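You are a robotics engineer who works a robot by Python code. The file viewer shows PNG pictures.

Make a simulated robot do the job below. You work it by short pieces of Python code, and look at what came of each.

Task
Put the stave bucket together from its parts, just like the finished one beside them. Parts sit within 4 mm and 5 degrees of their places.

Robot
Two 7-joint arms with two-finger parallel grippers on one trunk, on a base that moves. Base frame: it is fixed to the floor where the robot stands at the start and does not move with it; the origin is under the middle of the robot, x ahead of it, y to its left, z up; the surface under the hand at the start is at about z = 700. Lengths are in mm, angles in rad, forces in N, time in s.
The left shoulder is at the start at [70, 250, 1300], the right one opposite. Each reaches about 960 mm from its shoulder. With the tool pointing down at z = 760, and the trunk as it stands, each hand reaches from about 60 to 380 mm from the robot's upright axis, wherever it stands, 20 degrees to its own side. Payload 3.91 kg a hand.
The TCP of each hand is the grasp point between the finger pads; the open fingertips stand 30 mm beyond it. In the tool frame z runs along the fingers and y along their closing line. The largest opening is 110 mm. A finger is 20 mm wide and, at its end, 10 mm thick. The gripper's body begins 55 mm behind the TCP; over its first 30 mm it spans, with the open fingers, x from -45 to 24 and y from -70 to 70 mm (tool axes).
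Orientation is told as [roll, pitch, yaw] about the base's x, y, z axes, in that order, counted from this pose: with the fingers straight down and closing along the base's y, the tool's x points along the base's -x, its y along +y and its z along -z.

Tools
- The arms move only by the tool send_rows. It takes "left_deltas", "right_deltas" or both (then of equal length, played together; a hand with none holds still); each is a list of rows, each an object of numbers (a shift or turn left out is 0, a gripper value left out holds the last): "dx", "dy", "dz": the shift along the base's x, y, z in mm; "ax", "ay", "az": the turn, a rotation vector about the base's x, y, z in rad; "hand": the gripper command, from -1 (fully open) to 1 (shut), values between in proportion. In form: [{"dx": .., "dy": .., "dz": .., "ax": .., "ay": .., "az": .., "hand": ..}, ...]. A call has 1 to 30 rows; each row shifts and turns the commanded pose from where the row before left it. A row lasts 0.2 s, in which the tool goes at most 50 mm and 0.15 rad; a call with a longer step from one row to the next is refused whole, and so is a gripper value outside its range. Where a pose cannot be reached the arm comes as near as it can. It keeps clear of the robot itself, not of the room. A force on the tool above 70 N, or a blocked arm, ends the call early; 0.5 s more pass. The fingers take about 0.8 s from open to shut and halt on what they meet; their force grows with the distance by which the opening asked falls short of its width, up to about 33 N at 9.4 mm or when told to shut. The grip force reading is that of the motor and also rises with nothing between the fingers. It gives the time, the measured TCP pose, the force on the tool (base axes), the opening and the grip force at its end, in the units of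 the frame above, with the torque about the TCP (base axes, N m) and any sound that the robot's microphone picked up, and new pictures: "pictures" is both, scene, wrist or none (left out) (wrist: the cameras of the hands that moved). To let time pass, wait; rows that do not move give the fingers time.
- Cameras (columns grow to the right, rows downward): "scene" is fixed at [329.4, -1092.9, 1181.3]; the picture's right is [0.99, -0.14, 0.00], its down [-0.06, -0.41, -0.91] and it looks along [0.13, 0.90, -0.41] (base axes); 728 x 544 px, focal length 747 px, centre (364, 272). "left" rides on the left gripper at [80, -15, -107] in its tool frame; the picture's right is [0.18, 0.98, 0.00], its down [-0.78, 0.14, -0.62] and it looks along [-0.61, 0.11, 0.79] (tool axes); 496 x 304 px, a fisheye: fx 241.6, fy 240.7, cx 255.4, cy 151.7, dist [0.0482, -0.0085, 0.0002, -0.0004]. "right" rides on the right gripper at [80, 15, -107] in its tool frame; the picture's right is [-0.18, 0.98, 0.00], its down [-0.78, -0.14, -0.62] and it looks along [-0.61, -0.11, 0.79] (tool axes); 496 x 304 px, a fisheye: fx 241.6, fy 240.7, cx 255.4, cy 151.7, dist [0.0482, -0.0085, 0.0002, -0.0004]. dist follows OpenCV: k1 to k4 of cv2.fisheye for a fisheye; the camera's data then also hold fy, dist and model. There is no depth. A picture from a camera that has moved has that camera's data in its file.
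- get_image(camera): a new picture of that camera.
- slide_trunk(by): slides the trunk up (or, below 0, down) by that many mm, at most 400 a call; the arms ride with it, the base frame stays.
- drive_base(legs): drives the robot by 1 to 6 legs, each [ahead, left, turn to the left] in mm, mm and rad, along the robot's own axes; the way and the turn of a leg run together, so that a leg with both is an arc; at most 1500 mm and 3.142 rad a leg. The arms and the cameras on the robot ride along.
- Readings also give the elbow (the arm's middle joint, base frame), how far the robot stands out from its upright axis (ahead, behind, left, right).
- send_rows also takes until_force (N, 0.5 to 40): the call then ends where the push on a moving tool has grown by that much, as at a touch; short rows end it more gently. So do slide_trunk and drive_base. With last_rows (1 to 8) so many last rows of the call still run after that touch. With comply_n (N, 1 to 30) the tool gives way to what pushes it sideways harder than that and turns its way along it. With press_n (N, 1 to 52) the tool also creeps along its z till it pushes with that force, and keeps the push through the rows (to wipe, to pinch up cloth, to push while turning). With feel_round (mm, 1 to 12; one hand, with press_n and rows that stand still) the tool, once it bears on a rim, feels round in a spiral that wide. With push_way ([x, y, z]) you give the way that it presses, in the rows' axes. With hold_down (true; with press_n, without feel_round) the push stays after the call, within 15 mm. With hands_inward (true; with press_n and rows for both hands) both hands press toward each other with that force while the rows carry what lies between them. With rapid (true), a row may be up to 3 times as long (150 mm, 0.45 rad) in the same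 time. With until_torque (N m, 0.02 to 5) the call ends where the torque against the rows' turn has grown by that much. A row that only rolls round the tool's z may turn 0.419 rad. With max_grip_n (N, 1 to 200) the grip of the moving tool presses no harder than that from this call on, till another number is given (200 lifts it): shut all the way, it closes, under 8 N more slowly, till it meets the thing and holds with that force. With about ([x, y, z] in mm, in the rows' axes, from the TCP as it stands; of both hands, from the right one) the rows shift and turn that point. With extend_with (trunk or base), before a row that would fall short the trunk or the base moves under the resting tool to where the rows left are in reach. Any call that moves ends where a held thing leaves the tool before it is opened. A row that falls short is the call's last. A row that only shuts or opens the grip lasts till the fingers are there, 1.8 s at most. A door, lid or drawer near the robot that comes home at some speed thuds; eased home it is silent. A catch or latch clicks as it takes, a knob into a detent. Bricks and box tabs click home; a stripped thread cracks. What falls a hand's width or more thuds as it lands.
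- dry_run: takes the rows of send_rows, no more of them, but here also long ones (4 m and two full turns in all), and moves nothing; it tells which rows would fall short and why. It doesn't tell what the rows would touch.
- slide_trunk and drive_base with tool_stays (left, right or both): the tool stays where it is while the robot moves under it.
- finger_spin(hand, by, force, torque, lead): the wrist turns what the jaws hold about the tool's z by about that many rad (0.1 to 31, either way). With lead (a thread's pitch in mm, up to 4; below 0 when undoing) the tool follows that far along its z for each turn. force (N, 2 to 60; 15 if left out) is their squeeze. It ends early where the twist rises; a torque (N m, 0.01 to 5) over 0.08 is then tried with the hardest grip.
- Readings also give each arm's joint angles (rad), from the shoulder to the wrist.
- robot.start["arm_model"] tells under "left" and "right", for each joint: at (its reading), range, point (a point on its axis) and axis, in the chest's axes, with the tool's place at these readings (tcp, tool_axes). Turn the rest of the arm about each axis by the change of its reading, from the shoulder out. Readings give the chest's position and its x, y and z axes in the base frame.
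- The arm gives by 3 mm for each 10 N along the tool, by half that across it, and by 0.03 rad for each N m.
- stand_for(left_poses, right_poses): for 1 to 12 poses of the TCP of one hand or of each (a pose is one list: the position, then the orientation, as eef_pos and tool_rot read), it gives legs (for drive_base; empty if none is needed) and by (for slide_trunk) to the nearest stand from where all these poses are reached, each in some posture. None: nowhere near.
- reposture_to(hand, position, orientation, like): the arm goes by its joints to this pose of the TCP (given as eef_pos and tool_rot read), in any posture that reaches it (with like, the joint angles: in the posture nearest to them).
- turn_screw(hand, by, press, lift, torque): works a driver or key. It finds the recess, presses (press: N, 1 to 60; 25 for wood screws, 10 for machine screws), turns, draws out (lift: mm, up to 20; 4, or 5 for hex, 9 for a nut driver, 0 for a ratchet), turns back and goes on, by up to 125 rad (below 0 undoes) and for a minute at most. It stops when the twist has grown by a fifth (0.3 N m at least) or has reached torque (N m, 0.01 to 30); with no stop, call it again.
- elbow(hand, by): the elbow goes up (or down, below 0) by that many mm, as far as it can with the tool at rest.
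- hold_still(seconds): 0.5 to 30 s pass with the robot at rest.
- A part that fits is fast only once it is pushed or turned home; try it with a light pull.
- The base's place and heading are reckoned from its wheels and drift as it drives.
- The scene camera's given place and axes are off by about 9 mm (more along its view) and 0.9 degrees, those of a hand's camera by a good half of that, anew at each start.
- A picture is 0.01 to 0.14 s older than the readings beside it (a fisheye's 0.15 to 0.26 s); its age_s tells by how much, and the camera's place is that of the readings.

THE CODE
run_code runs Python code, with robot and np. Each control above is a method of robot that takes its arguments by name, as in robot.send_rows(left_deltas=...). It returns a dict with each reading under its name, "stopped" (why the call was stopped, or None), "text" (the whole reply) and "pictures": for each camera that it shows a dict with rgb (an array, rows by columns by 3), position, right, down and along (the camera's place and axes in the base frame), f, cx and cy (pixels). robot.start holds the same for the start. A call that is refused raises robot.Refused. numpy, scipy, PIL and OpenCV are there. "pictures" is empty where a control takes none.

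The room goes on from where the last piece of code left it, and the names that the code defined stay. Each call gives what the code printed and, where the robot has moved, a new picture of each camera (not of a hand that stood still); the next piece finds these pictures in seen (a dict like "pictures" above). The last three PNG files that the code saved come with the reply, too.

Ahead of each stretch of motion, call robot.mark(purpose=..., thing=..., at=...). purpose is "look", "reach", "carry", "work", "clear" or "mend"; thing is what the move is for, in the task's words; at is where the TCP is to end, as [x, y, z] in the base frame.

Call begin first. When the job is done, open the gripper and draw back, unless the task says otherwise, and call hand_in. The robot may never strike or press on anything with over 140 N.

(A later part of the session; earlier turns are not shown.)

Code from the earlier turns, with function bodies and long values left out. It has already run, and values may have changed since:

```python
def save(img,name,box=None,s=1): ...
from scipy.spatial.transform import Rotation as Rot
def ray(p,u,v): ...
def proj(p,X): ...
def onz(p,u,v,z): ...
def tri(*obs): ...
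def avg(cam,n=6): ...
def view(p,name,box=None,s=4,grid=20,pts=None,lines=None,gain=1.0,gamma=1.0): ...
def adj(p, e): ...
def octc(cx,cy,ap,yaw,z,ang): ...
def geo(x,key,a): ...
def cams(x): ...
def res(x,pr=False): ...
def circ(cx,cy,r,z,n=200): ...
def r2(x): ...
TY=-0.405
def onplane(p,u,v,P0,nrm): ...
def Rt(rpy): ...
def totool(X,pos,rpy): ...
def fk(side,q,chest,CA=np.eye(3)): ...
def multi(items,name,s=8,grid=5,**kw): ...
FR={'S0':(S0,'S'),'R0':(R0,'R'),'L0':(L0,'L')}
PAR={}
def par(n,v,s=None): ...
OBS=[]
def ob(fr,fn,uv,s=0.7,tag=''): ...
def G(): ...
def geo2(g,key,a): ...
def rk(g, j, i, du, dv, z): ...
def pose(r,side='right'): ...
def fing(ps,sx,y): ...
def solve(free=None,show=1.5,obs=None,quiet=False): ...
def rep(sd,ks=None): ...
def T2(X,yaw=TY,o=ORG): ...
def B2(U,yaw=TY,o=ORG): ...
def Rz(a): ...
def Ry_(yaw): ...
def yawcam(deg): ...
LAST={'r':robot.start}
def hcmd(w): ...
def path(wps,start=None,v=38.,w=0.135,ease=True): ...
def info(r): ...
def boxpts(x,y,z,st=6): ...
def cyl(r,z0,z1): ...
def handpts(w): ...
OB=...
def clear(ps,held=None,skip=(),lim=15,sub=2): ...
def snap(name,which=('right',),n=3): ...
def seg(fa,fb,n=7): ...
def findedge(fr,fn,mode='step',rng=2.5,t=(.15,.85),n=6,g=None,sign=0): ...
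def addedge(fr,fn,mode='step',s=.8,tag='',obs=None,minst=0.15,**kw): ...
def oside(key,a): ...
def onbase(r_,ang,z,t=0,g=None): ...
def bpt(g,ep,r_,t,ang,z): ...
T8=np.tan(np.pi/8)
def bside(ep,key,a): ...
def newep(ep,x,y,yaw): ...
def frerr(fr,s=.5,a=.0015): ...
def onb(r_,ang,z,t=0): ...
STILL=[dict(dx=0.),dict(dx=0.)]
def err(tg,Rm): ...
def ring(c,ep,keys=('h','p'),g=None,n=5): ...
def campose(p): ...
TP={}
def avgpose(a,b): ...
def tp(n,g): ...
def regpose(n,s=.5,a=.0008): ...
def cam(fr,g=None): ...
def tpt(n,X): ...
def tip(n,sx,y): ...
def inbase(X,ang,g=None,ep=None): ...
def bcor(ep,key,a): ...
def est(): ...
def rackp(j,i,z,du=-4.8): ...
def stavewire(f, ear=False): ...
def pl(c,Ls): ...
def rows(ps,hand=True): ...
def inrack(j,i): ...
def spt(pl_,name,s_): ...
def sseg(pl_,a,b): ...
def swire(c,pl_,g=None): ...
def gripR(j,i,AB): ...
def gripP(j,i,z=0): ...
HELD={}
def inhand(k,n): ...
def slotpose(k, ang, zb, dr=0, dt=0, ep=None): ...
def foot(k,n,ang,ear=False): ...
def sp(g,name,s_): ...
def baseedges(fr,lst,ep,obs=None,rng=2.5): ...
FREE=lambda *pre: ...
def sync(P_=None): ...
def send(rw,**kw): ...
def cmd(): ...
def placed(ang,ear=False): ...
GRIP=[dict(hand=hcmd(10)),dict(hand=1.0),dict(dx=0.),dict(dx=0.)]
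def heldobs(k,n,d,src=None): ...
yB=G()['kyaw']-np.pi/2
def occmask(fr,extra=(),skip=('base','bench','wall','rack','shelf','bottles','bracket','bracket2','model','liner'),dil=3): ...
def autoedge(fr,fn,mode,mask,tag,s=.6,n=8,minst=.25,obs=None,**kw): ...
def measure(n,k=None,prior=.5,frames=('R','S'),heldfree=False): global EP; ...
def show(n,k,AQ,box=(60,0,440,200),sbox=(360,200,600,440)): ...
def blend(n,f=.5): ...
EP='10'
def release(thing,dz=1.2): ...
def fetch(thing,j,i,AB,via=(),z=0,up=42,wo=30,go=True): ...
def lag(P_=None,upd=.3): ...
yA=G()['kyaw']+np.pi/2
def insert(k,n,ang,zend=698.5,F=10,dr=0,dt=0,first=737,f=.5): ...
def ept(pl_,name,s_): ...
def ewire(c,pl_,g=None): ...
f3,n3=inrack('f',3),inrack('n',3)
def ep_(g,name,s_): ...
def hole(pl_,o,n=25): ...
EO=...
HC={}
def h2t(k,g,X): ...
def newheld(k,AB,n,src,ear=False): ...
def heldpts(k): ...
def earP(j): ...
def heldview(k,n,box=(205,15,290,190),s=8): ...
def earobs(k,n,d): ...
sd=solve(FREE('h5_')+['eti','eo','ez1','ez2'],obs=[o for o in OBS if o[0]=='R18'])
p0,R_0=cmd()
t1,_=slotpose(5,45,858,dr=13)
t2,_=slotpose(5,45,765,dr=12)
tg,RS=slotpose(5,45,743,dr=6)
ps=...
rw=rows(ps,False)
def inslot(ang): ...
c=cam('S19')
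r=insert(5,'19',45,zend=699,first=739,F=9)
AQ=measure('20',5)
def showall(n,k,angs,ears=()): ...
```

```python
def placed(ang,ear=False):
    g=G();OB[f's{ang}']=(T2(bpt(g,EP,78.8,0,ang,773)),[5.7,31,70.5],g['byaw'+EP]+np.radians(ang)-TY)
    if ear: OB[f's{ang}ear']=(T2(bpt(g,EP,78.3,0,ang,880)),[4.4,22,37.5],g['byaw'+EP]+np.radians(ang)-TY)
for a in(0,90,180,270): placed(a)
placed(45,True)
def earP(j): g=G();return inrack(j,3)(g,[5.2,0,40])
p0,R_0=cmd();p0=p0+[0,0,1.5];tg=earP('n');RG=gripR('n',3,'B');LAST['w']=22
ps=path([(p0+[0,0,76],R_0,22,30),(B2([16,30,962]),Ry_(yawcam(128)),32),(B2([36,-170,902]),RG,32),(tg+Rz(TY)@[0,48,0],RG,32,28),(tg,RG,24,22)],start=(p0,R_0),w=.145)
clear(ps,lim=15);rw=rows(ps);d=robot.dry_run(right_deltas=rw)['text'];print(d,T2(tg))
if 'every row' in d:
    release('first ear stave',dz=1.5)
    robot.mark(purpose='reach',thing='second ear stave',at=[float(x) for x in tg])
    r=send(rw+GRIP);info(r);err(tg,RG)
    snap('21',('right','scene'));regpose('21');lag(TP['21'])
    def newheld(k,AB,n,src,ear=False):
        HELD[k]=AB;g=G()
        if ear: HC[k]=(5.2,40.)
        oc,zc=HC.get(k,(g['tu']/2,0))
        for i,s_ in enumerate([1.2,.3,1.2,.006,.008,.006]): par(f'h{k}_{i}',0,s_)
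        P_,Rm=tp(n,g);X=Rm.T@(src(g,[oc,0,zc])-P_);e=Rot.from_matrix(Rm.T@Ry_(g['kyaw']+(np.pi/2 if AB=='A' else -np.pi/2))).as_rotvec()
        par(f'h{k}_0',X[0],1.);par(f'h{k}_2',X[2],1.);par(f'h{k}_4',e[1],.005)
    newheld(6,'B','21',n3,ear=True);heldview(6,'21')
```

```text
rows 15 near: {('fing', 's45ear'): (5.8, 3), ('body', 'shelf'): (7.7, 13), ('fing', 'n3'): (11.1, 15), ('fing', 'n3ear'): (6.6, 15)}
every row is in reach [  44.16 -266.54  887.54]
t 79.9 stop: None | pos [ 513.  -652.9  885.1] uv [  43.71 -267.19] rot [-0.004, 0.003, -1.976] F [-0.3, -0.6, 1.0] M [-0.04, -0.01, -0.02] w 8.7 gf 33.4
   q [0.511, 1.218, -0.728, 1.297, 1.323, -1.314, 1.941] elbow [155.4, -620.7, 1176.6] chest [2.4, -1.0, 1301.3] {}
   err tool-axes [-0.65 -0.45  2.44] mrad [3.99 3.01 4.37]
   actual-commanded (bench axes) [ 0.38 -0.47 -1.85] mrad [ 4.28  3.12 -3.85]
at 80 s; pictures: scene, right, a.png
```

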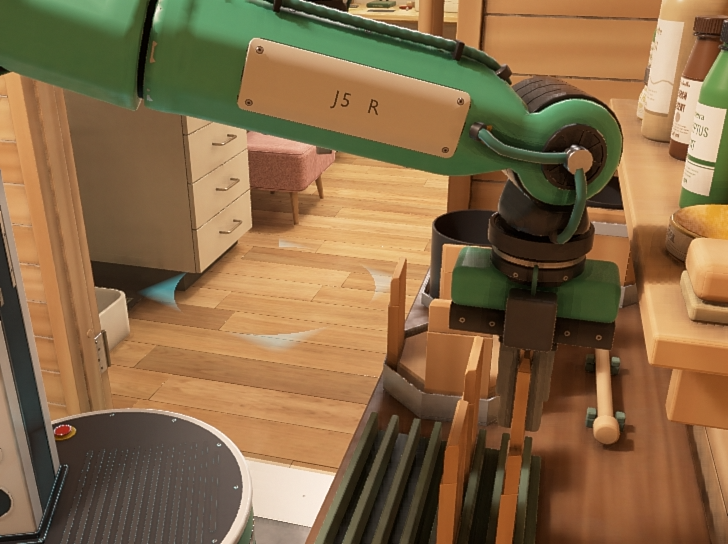

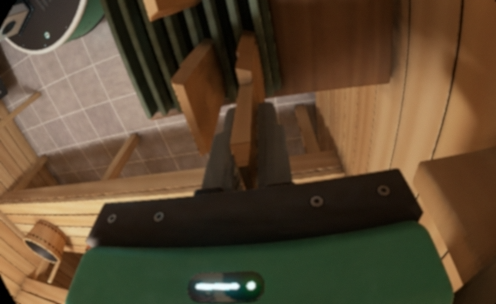

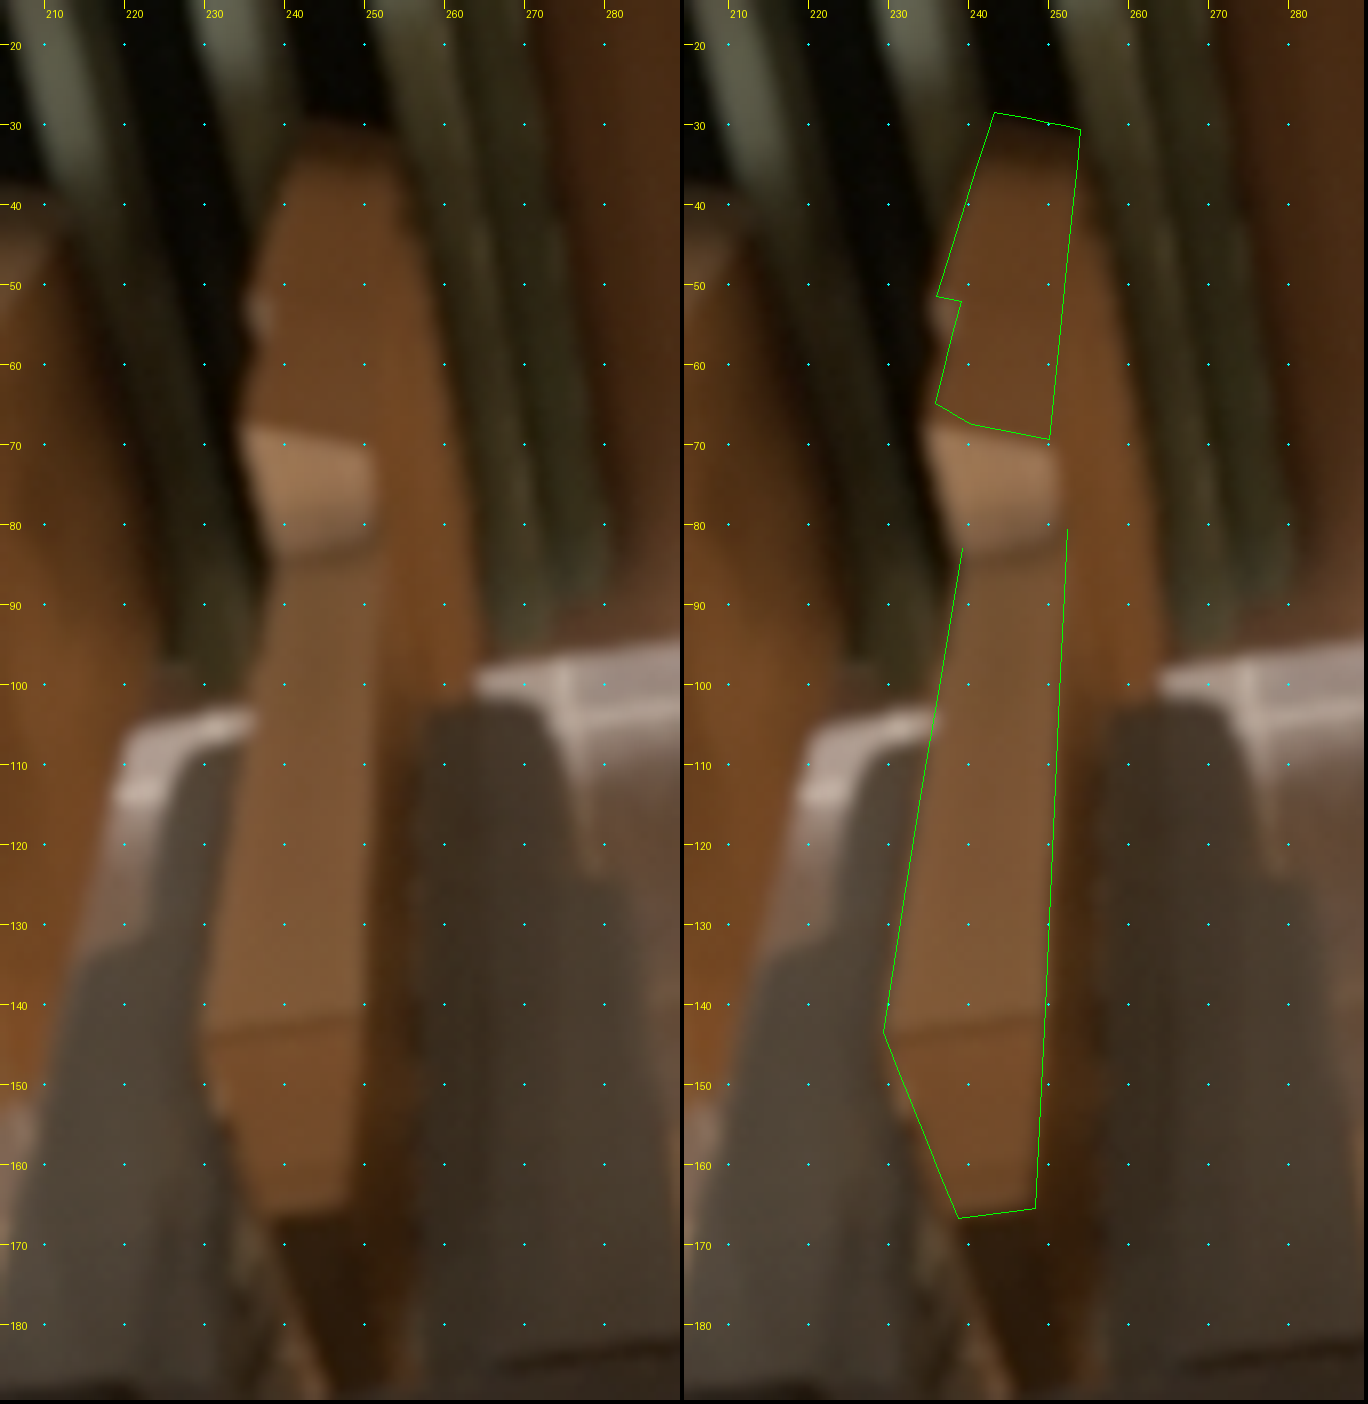

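```python
earobs(6,'21',{'ko':(229.8,144.3),'ki':(249.8,141.5),'to':(238,166.5),'ti':(248,165),'ut':(234.7,67.7)});heldobs(6,'21',{'it':(250.7,70.5),'ob':(242.5,28.7),'ib':(253.7,30.7)})
sd=solve(FREE('h6_'),obs=[o for o in OBS if o[0]=='R21']);rep(sd)
del OB['n3'],OB['n3ear']
p0,R_0=cmd();tg,RS=slotpose(6,225,743,dr=6);t2,_=slotpose(6,225,755,dr=30)
ps=path([(p0+[0,0,20],R_0,None,14),(p0+[0,0,42],R_0,None,24),(B2([38,-262,1015]),Ry_(yB),None,36),(B2([22,-245,1046]),Ry_(yB+.1)),(B2([-40,-190,1046]),Ry_(yB+.4)),(B2([-85,-115,990]),Ry_(yB+.75)),(t2,RS),(tg,RS,None,16)],start=(p0,R_0),w=.145)
clear(ps,heldpts(6),lim=20);rw=rows(ps,False);d=robot.dry_run(right_deltas=rw)['text'];print(d,T2(tg))
```

```text
h6_0=0.0±0.4; h6_1=-0.2±0.2; h6_2=-1.4±0.7; h6_3=0.0016±0.0026; h6_4=-0.0039±0.0030; h6_5=-0.0009±0.0056
rows 16 near: {('body', 'shelf'): (7.6, 1), ('held', 'bench'): (10.7, 1), ('held', 'rack'): (-15.5, 1), ('held', 'n2'): (15.0, 7), ('held', 'f2'): (19.3, 8), ('held', 's270'): (0.9, 16), ('held', 's180'): (0.9, 16), ('held', 'base'): (10.3, 16)}
every row is in reach [-88.67 -39.29 923.84]
at 80 s; pictures: scene
```

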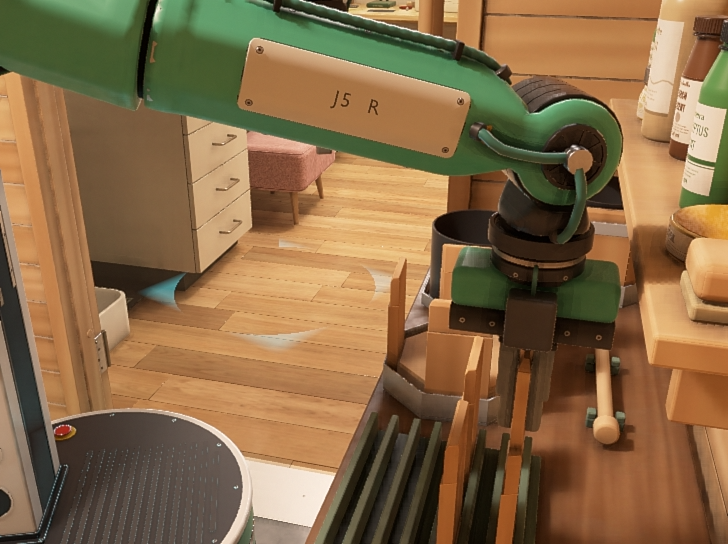

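```python
ps=path([(p0+[0,0,20],R_0,None,14),(p0+[0,0,42],R_0,None,24),(B2([40,-262,1018]),Ry_(yB),None,36),(B2([24,-245,1050]),Ry_(yB+.1),None,32),(B2([-42,-190,1050]),Ry_(yB+.4)),(B2([-88,-115,992]),Ry_(yB+.75)),(t2,RS,None,32),(tg,RS,None,12)],start=(p0,R_0),w=.145)
rw=rows(ps,False)
robot.mark(purpose='carry',thing='second ear stave',at=[float(x) for x in slotpose(6,225,702)[0]])
r=send(rw+STILL);info(r)
snap('22',('right','scene'));regpose('22');lag(TP['22'])
AQ=measure('22',6);foot(6,'22',225);showall('22',6,(0,45,90,180,270),(45,))
view(FR['R22'][0],'c.png',(190,0,320,130),8,grid=10,gamma=.75)
```

```text
t 83.7 stop: None | pos [ 481.1 -389.4  923.7] uv [-89.43 -37.58] rot [0.0, 0.006, -1.117] F [0.7, -0.3, -0.8] M [-0.03, 0.03, 0.05] w 8.7 gf 33.1
   q [0.553, 1.122, -0.829, 1.932, 1.141, -1.504, 1.785] elbow [179.1, -605.5, 1146.9] chest [2.1, -1.4, 1298.8] {}
   actual-commanded (bench axes) [-0.58  1.02 -0.2 ] mrad [-0.37  2.81 -0.78]
base [-33.89  24.32] yaw 4.3 moved [-0.13 -0.13] pose fix [ 0.22 -0.52  0.26]
foot/top in slot axes (r,t,z): [[79.0, 28.6, 743.0], [78.9, -30.4, 743.1], [78.6, -0.7, 885.3]]
at 84 s; pictures: scene, right, a.png, b.png, c.png
```

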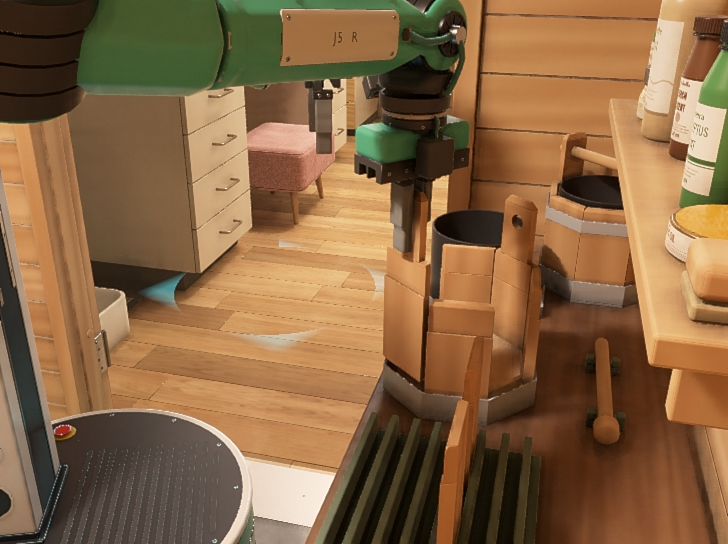

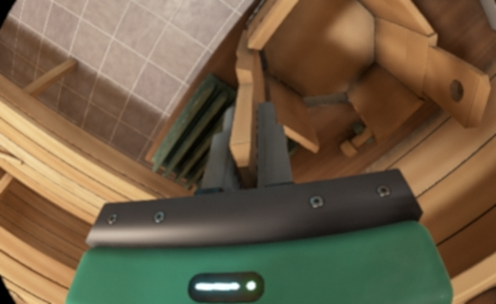

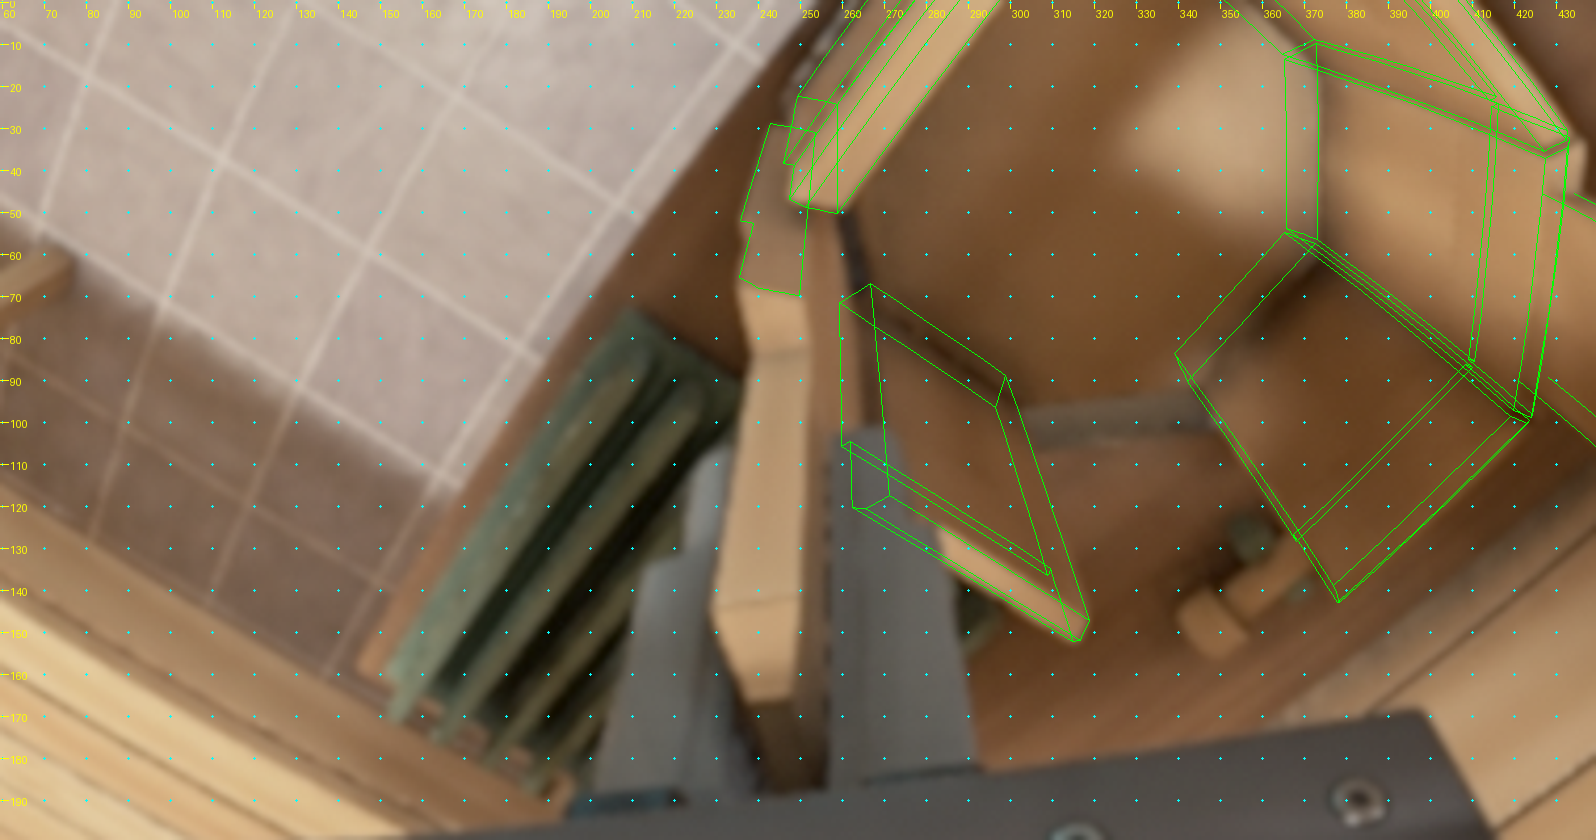

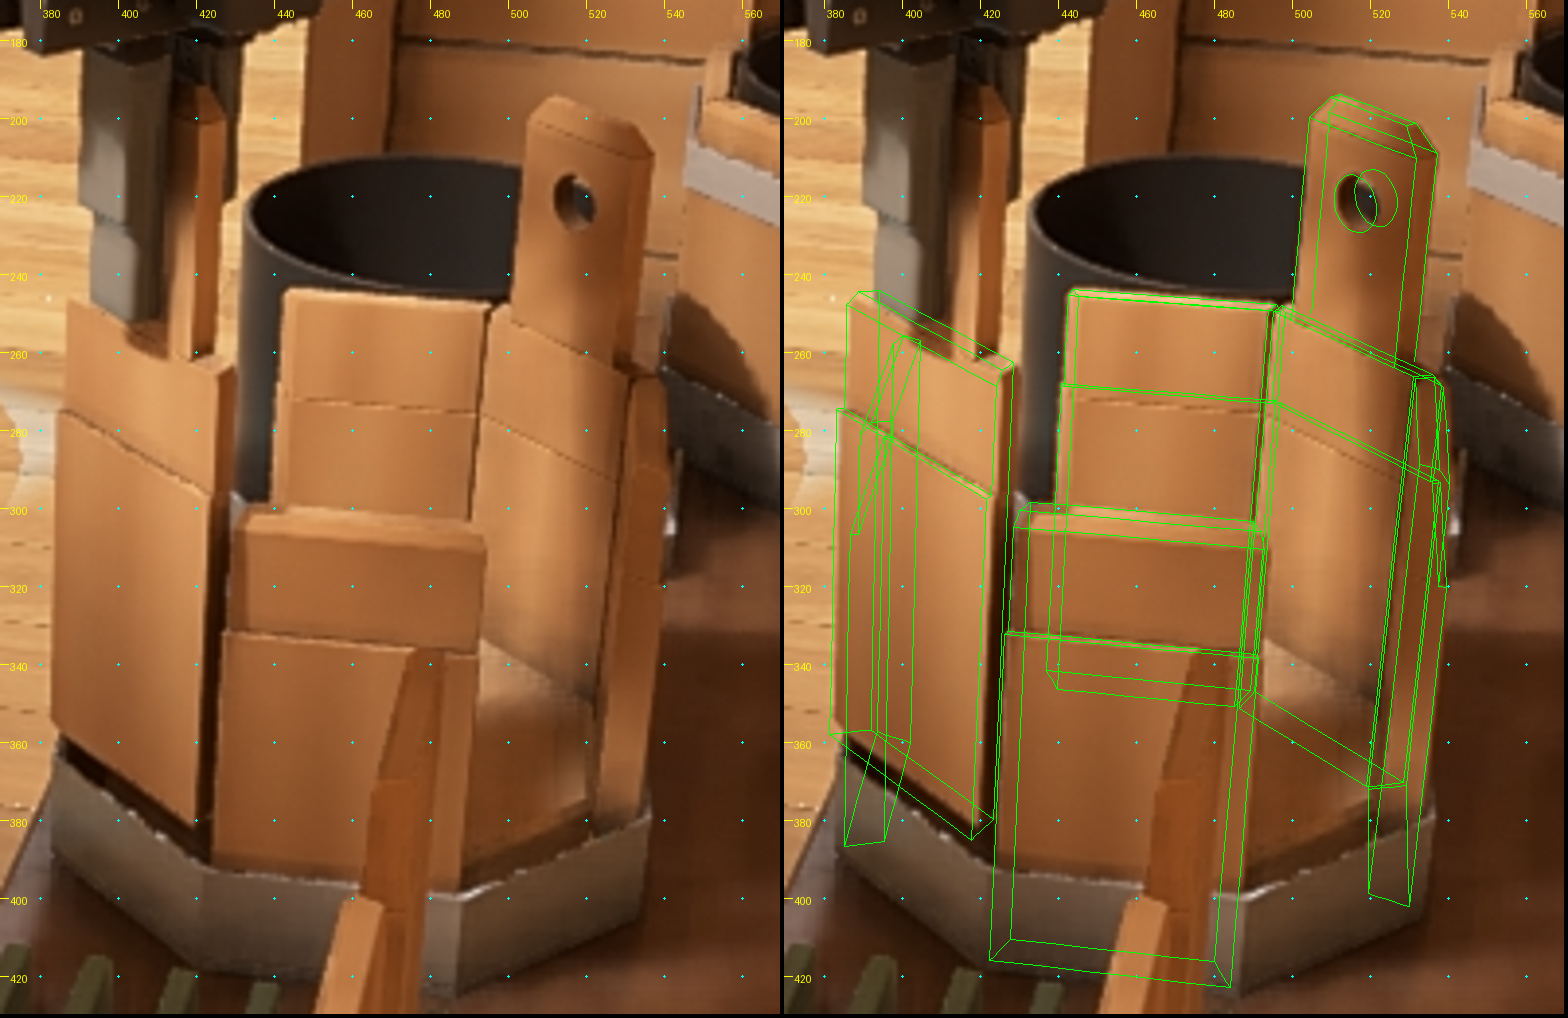

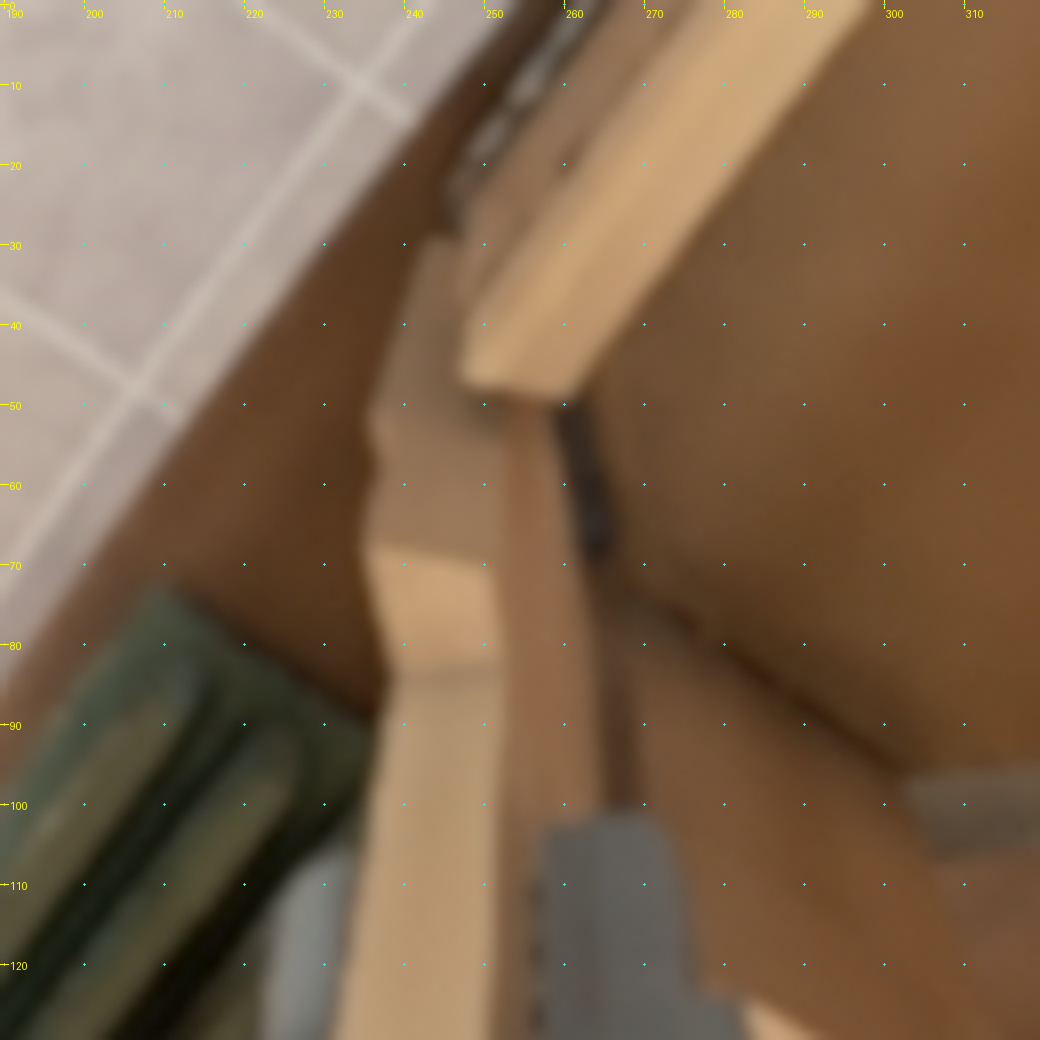

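```python
r=insert(6,'22',225,zend=698.5,first=739,F=9,dt=-.2)
snap('23',('right','scene'));regpose('23');lag(TP['23'],0)
AQ=measure('23',6);foot(6,'23',225);showall('23',6,(0,45,90,180,270),(45,))
```

```text
t 86.3 stop: None | pos [ 485.4 -388.5  881.8] uv [-85.83 -35.05] rot [0.003, 0.008, -1.119] F [0.7, 1.3, 3.4] M [0.12, -0.06, -0.05] w 8.7 gf 33.3
   q [0.515, 1.077, -0.855, 1.861, 1.084, -1.438, 1.759] elbow [180.1, -597.3, 1129.0] chest [1.8, -0.9, 1298.9] {}
foot now [ 73.61  -1.41 700.97] F slot axes [-1.2  -0.86  3.4 ]
   actual-commanded (bench axes) [-0.11 -0.12  2.8 ] mrad [ 3.87  2.52 -3.12]
base [-34.   24.3] yaw 4.3 moved [-0.11  0.03] pose fix [ 0.29 -0.79  0.43]
foot/top in slot axes (r,t,z): [[73.0, 29.7, 701.6], [72.9, -29.3, 701.8], [73.3, 0.7, 844.0]]
at 86 s; pictures: scene, right, a.png, b.png
```

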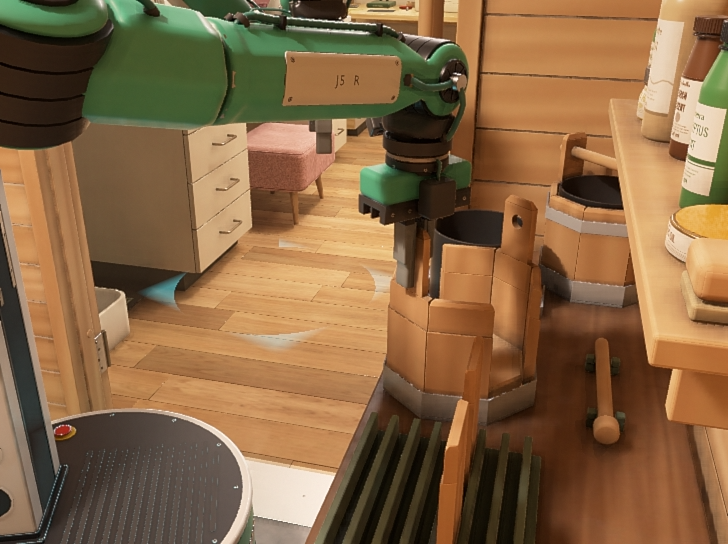

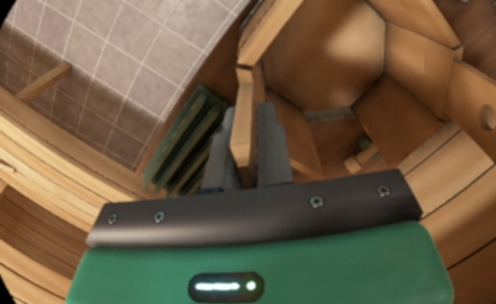

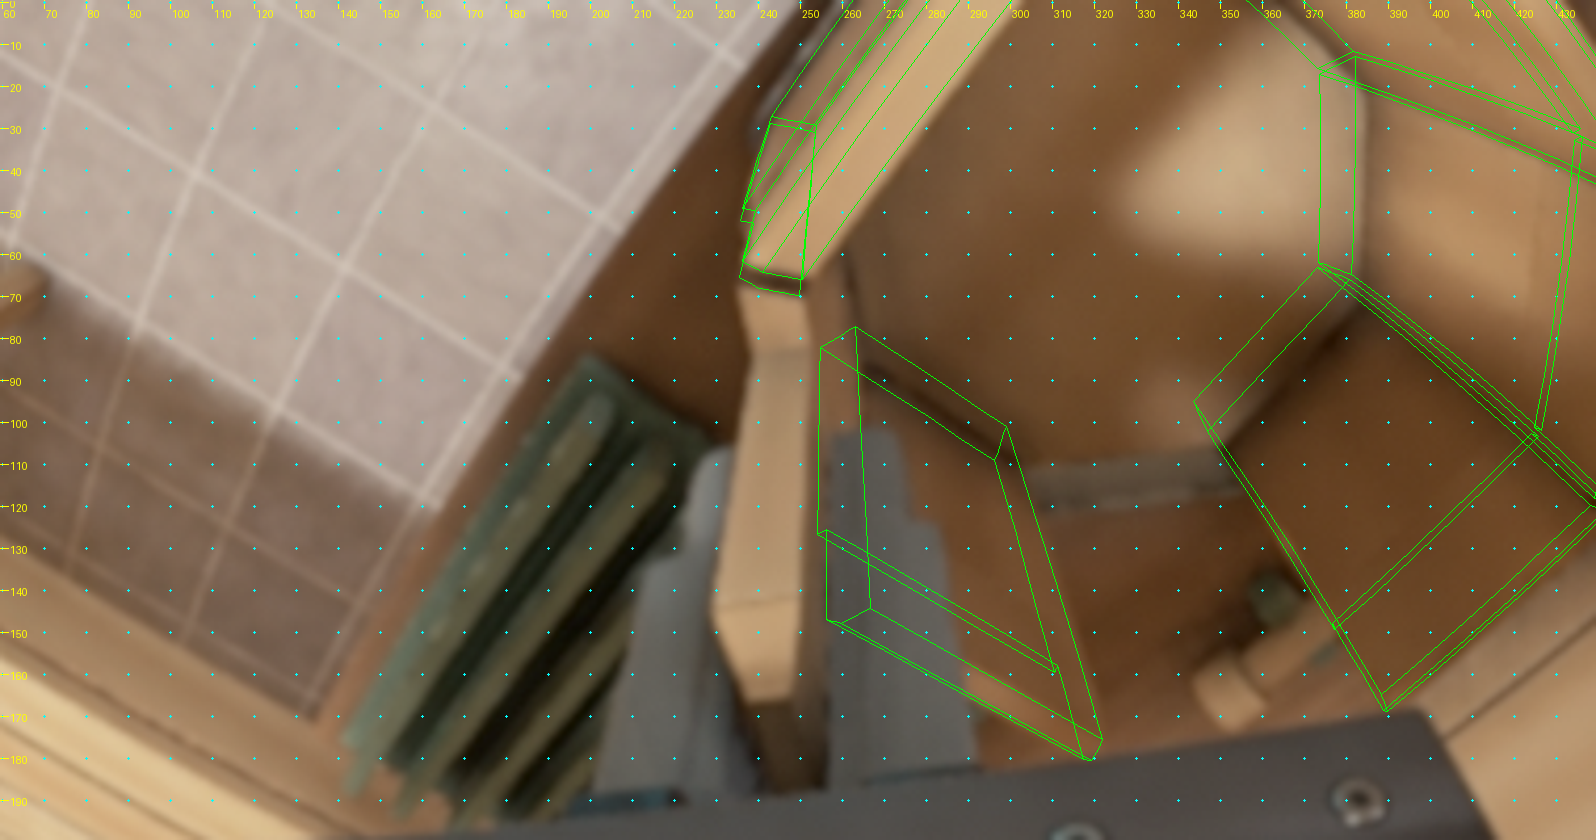

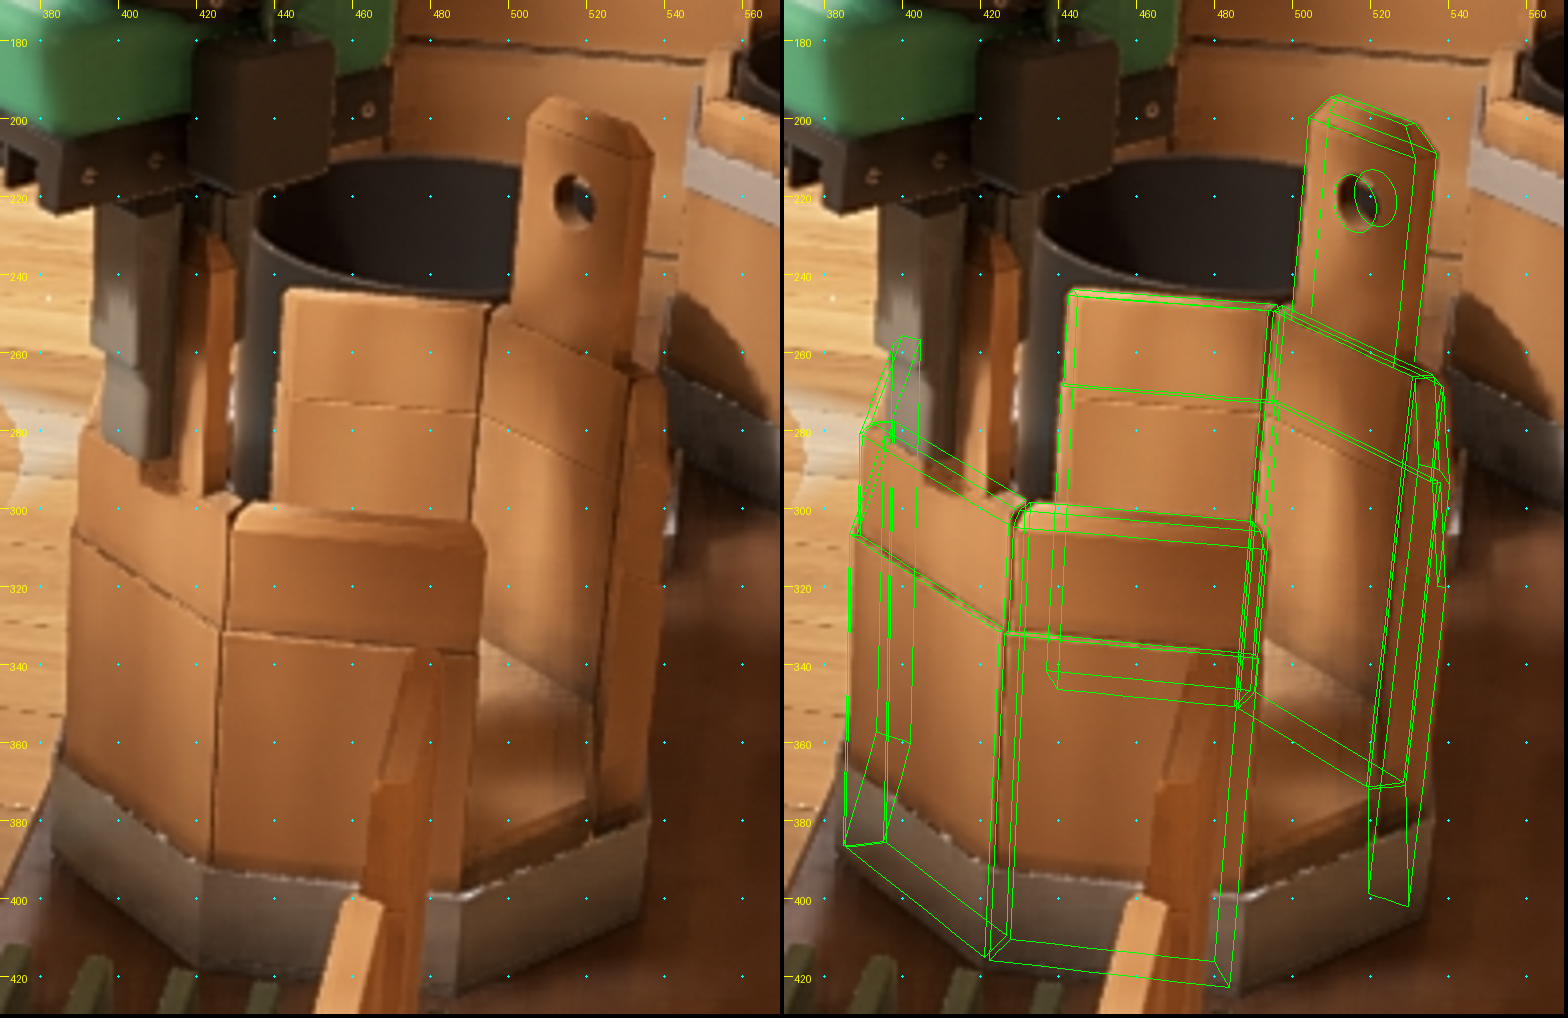

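```python
placed(225,True)
p0,R_0=cmd();p0=p0+[0,0,2];tg=gripP('f',2);RG=gripR('f',2,'B');LAST['w']=22
ps=path([(onb(78.3,225,886,20),R_0,22,20),(onb(78.3,225,890,46),R_0,22,28),(B2([-12,-125,891]),Ry_(yawcam(100)),30),(tg+[0,0,38],RG,30,32),(tg,RG,22,18)],start=(p0,R_0),w=.145)
clear(ps,lim=15);rw=rows(ps);d=robot.dry_run(right_deltas=rw)['text'];print(d,T2(tg))
if 'every row' in d:
    robot.mark(purpose='clear',thing='second ear stave',at=[float(x) for x in onb(78.3,225,890,46)])
    send([dict(dz=2.,hand=hcmd(22)),dict(dx=0.)])
    robot.mark(purpose='reach',thing='stave 7',at=[float(x) for x in tg])
    r=send(rw+GRIP);info(r);err(tg,RG)
    snap('24',('right','scene'));regpose('24');lag(TP['24'])
    newheld(7,'B','24',inrack('f',2));heldview(7,'24',(205,15,290,120),9)
```

```text
rows 11 near: {('fing', 's225'): (10.0, 1), ('fing', 's225ear'): (6.4, 1), ('fing', 's270'): (12.7, 2), ('fing', 'f2'): (2.4, 11)}
every row is in reach [  -1.29 -157.86  847.54]
t 90.8 stop: None | pos [ 514.2 -535.5  846.4] uv [  -1.44 -158.82] rot [-0.006, 0.003, -1.975] F [0.3, 0.1, -0.6] M [-0.02, 0.05, 0.03] w 9.2 gf 33.2
   q [0.44, 1.119, -0.73, 1.51, 1.173, -1.321, 2.218] elbow [159.1, -603.6, 1137.9] chest [2.1, -2.4, 1300.1] {}
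   err tool-axes [-0.96 -0.16  1.14] mrad [5.99 3.01 3.37]
   actual-commanded (bench axes) [ 0.33 -0.97 -0.29] mrad [ 3.83  5.46 -3.24]
at 91 s; pictures: scene, right, a.png
```

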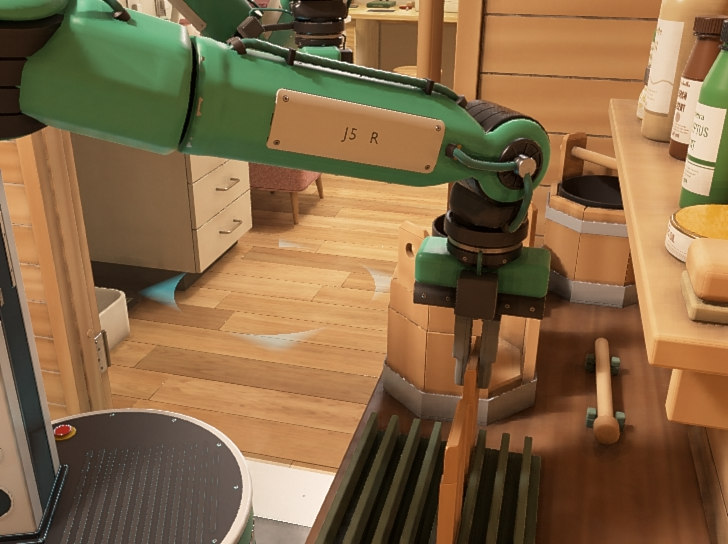

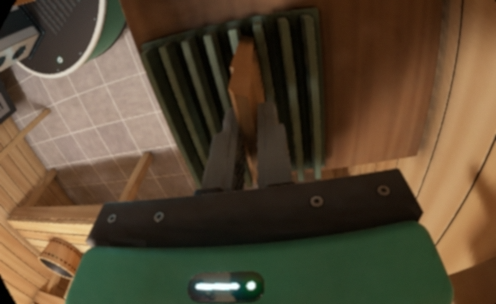

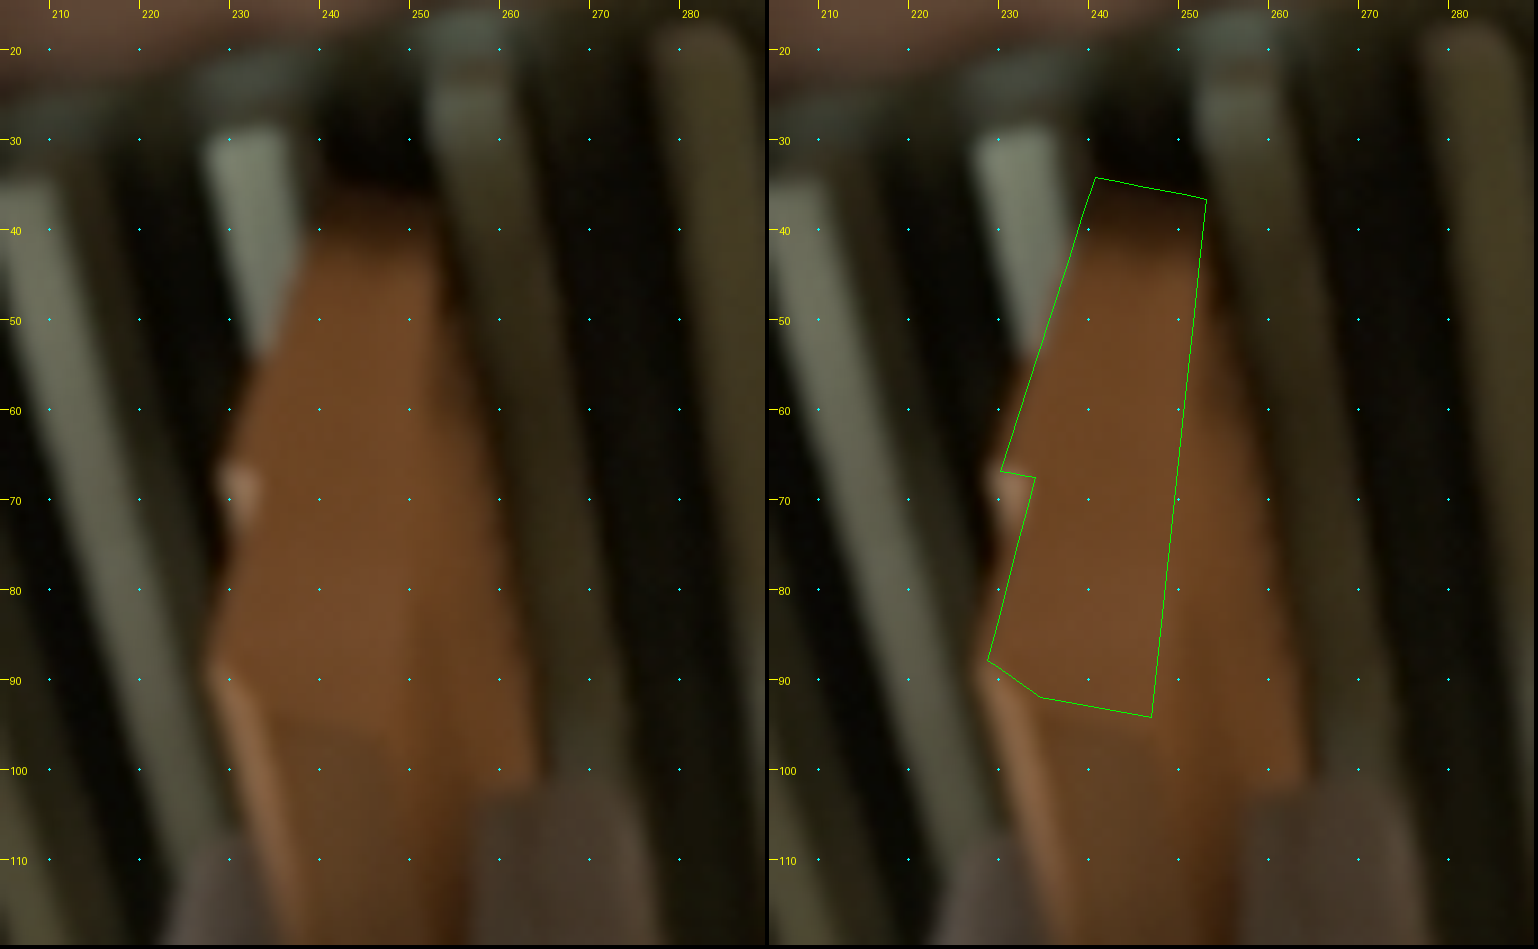

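```python
heldobs(7,'24',{'it':(247.5,96.3),'ot':(234,93.7),'uc':(227.7,88),'os':(229.3,66.7),'us':(233.2,67.7),'ob':(240.5,34.3),'ib':(253.2,36.7)})
sd=solve(FREE('h7_'),obs=[o for o in OBS if o[0]=='R24']);rep(sd)
del OB['f2']
p0,R_0=cmd();tg,RS=slotpose(7,315,742,dr=6);t2,_=slotpose(7,315,745,dr=24,dt=-6)
ps=path([(p0+[0,0,20],R_0,None,14),(p0+[0,0,41],R_0,None,22),(B2([12,-125,889]),Ry_(yB+.8)),(B2([30,-92,888]),Ry_(yB+1.8)),(t2,RS,None,32),(tg,RS,None,12)],start=(p0,R_0),w=.148)
clear(ps,heldpts(7),lim=20);rw=rows(ps,False);d=robot.dry_run(right_deltas=rw)['text'];print(d,T2(tg))
```

```text
h7_0=1.0±0.4; h7_1=-0.2±0.2; h7_2=-1.4±1.1; h7_3=-0.0001±0.0032; h7_4=-0.0019±0.0034; h7_5=-0.0008±0.0055
rows 22 near: {('held', 'bench'): (11.2, 1), ('held', 'rack'): (-15.0, 1), ('held', 'base'): (9.3, 22), ('body', 'shelf'): (10.8, 20), ('held', 's270'): (0.7, 22), ('held', 's0'): (1.1, 22)}
every row is in reach [ 30.1  -29.51 882.9 ]
at 91 s; pictures: scene
```

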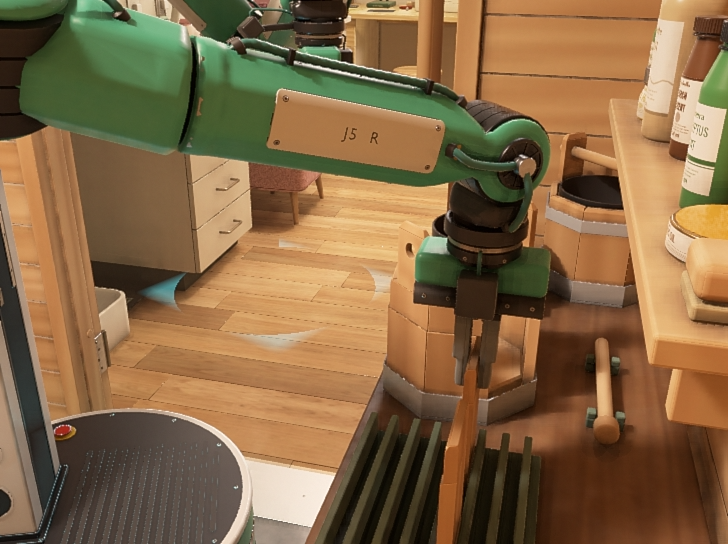

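```python
clear(ps[:-3],heldpts(7),lim=20)
robot.mark(purpose='carry',thing='stave 7',at=[float(x) for x in slotpose(7,315,702)[0]])
r=send(rw+STILL);info(r)
snap('25',('right','scene'));regpose('25');lag(TP['25'])
AQ=measure('25',7);foot(7,'25',315);showall('25',7,(0,45,90,180,225,270),(45,225))
view(FR['R25'][0],'c.png',(190,0,320,130),8,grid=10,gamma=.75)
```

```text
rows 19 near: {('held', 'bench'): (11.2, 1), ('held', 'rack'): (-15.0, 1), ('held', 'base'): (12.7, 19), ('body', 'shelf'): (14.6, 19), ('held', 's270'): (16.7, 19)}
t 95.7 stop: None | pos [ 593.1 -429.4  883.4] uv [ 29.27 -30.21] rot [-0.006, 0.005, 0.453] F [-0.5, -0.9, -0.4] M [0.03, 0.0, 0.0] w 9.2 gf 32.8
   q [0.784, 0.944, -0.991, 1.484, 1.143, -1.445, -0.016] elbow [251.1, -565.1, 1131.4] chest [1.5, -1.5, 1298.8] {}
   actual-commanded (bench axes) [-0.36 -0.7   1.37] mrad [-5.74 -2.42 -2.71]
base [-34.13  23.44] yaw 4.25 moved [-0.46 -0.74] pose fix [ 0.62 -0.05 -0.51]
foot/top in slot axes (r,t,z): [[80.0, 29.7, 742.8], [79.9, -29.3, 742.9], [79.1, 0.6, 885.1]]
at 96 s; pictures: scene, right, a.png, b.png, c.png
```

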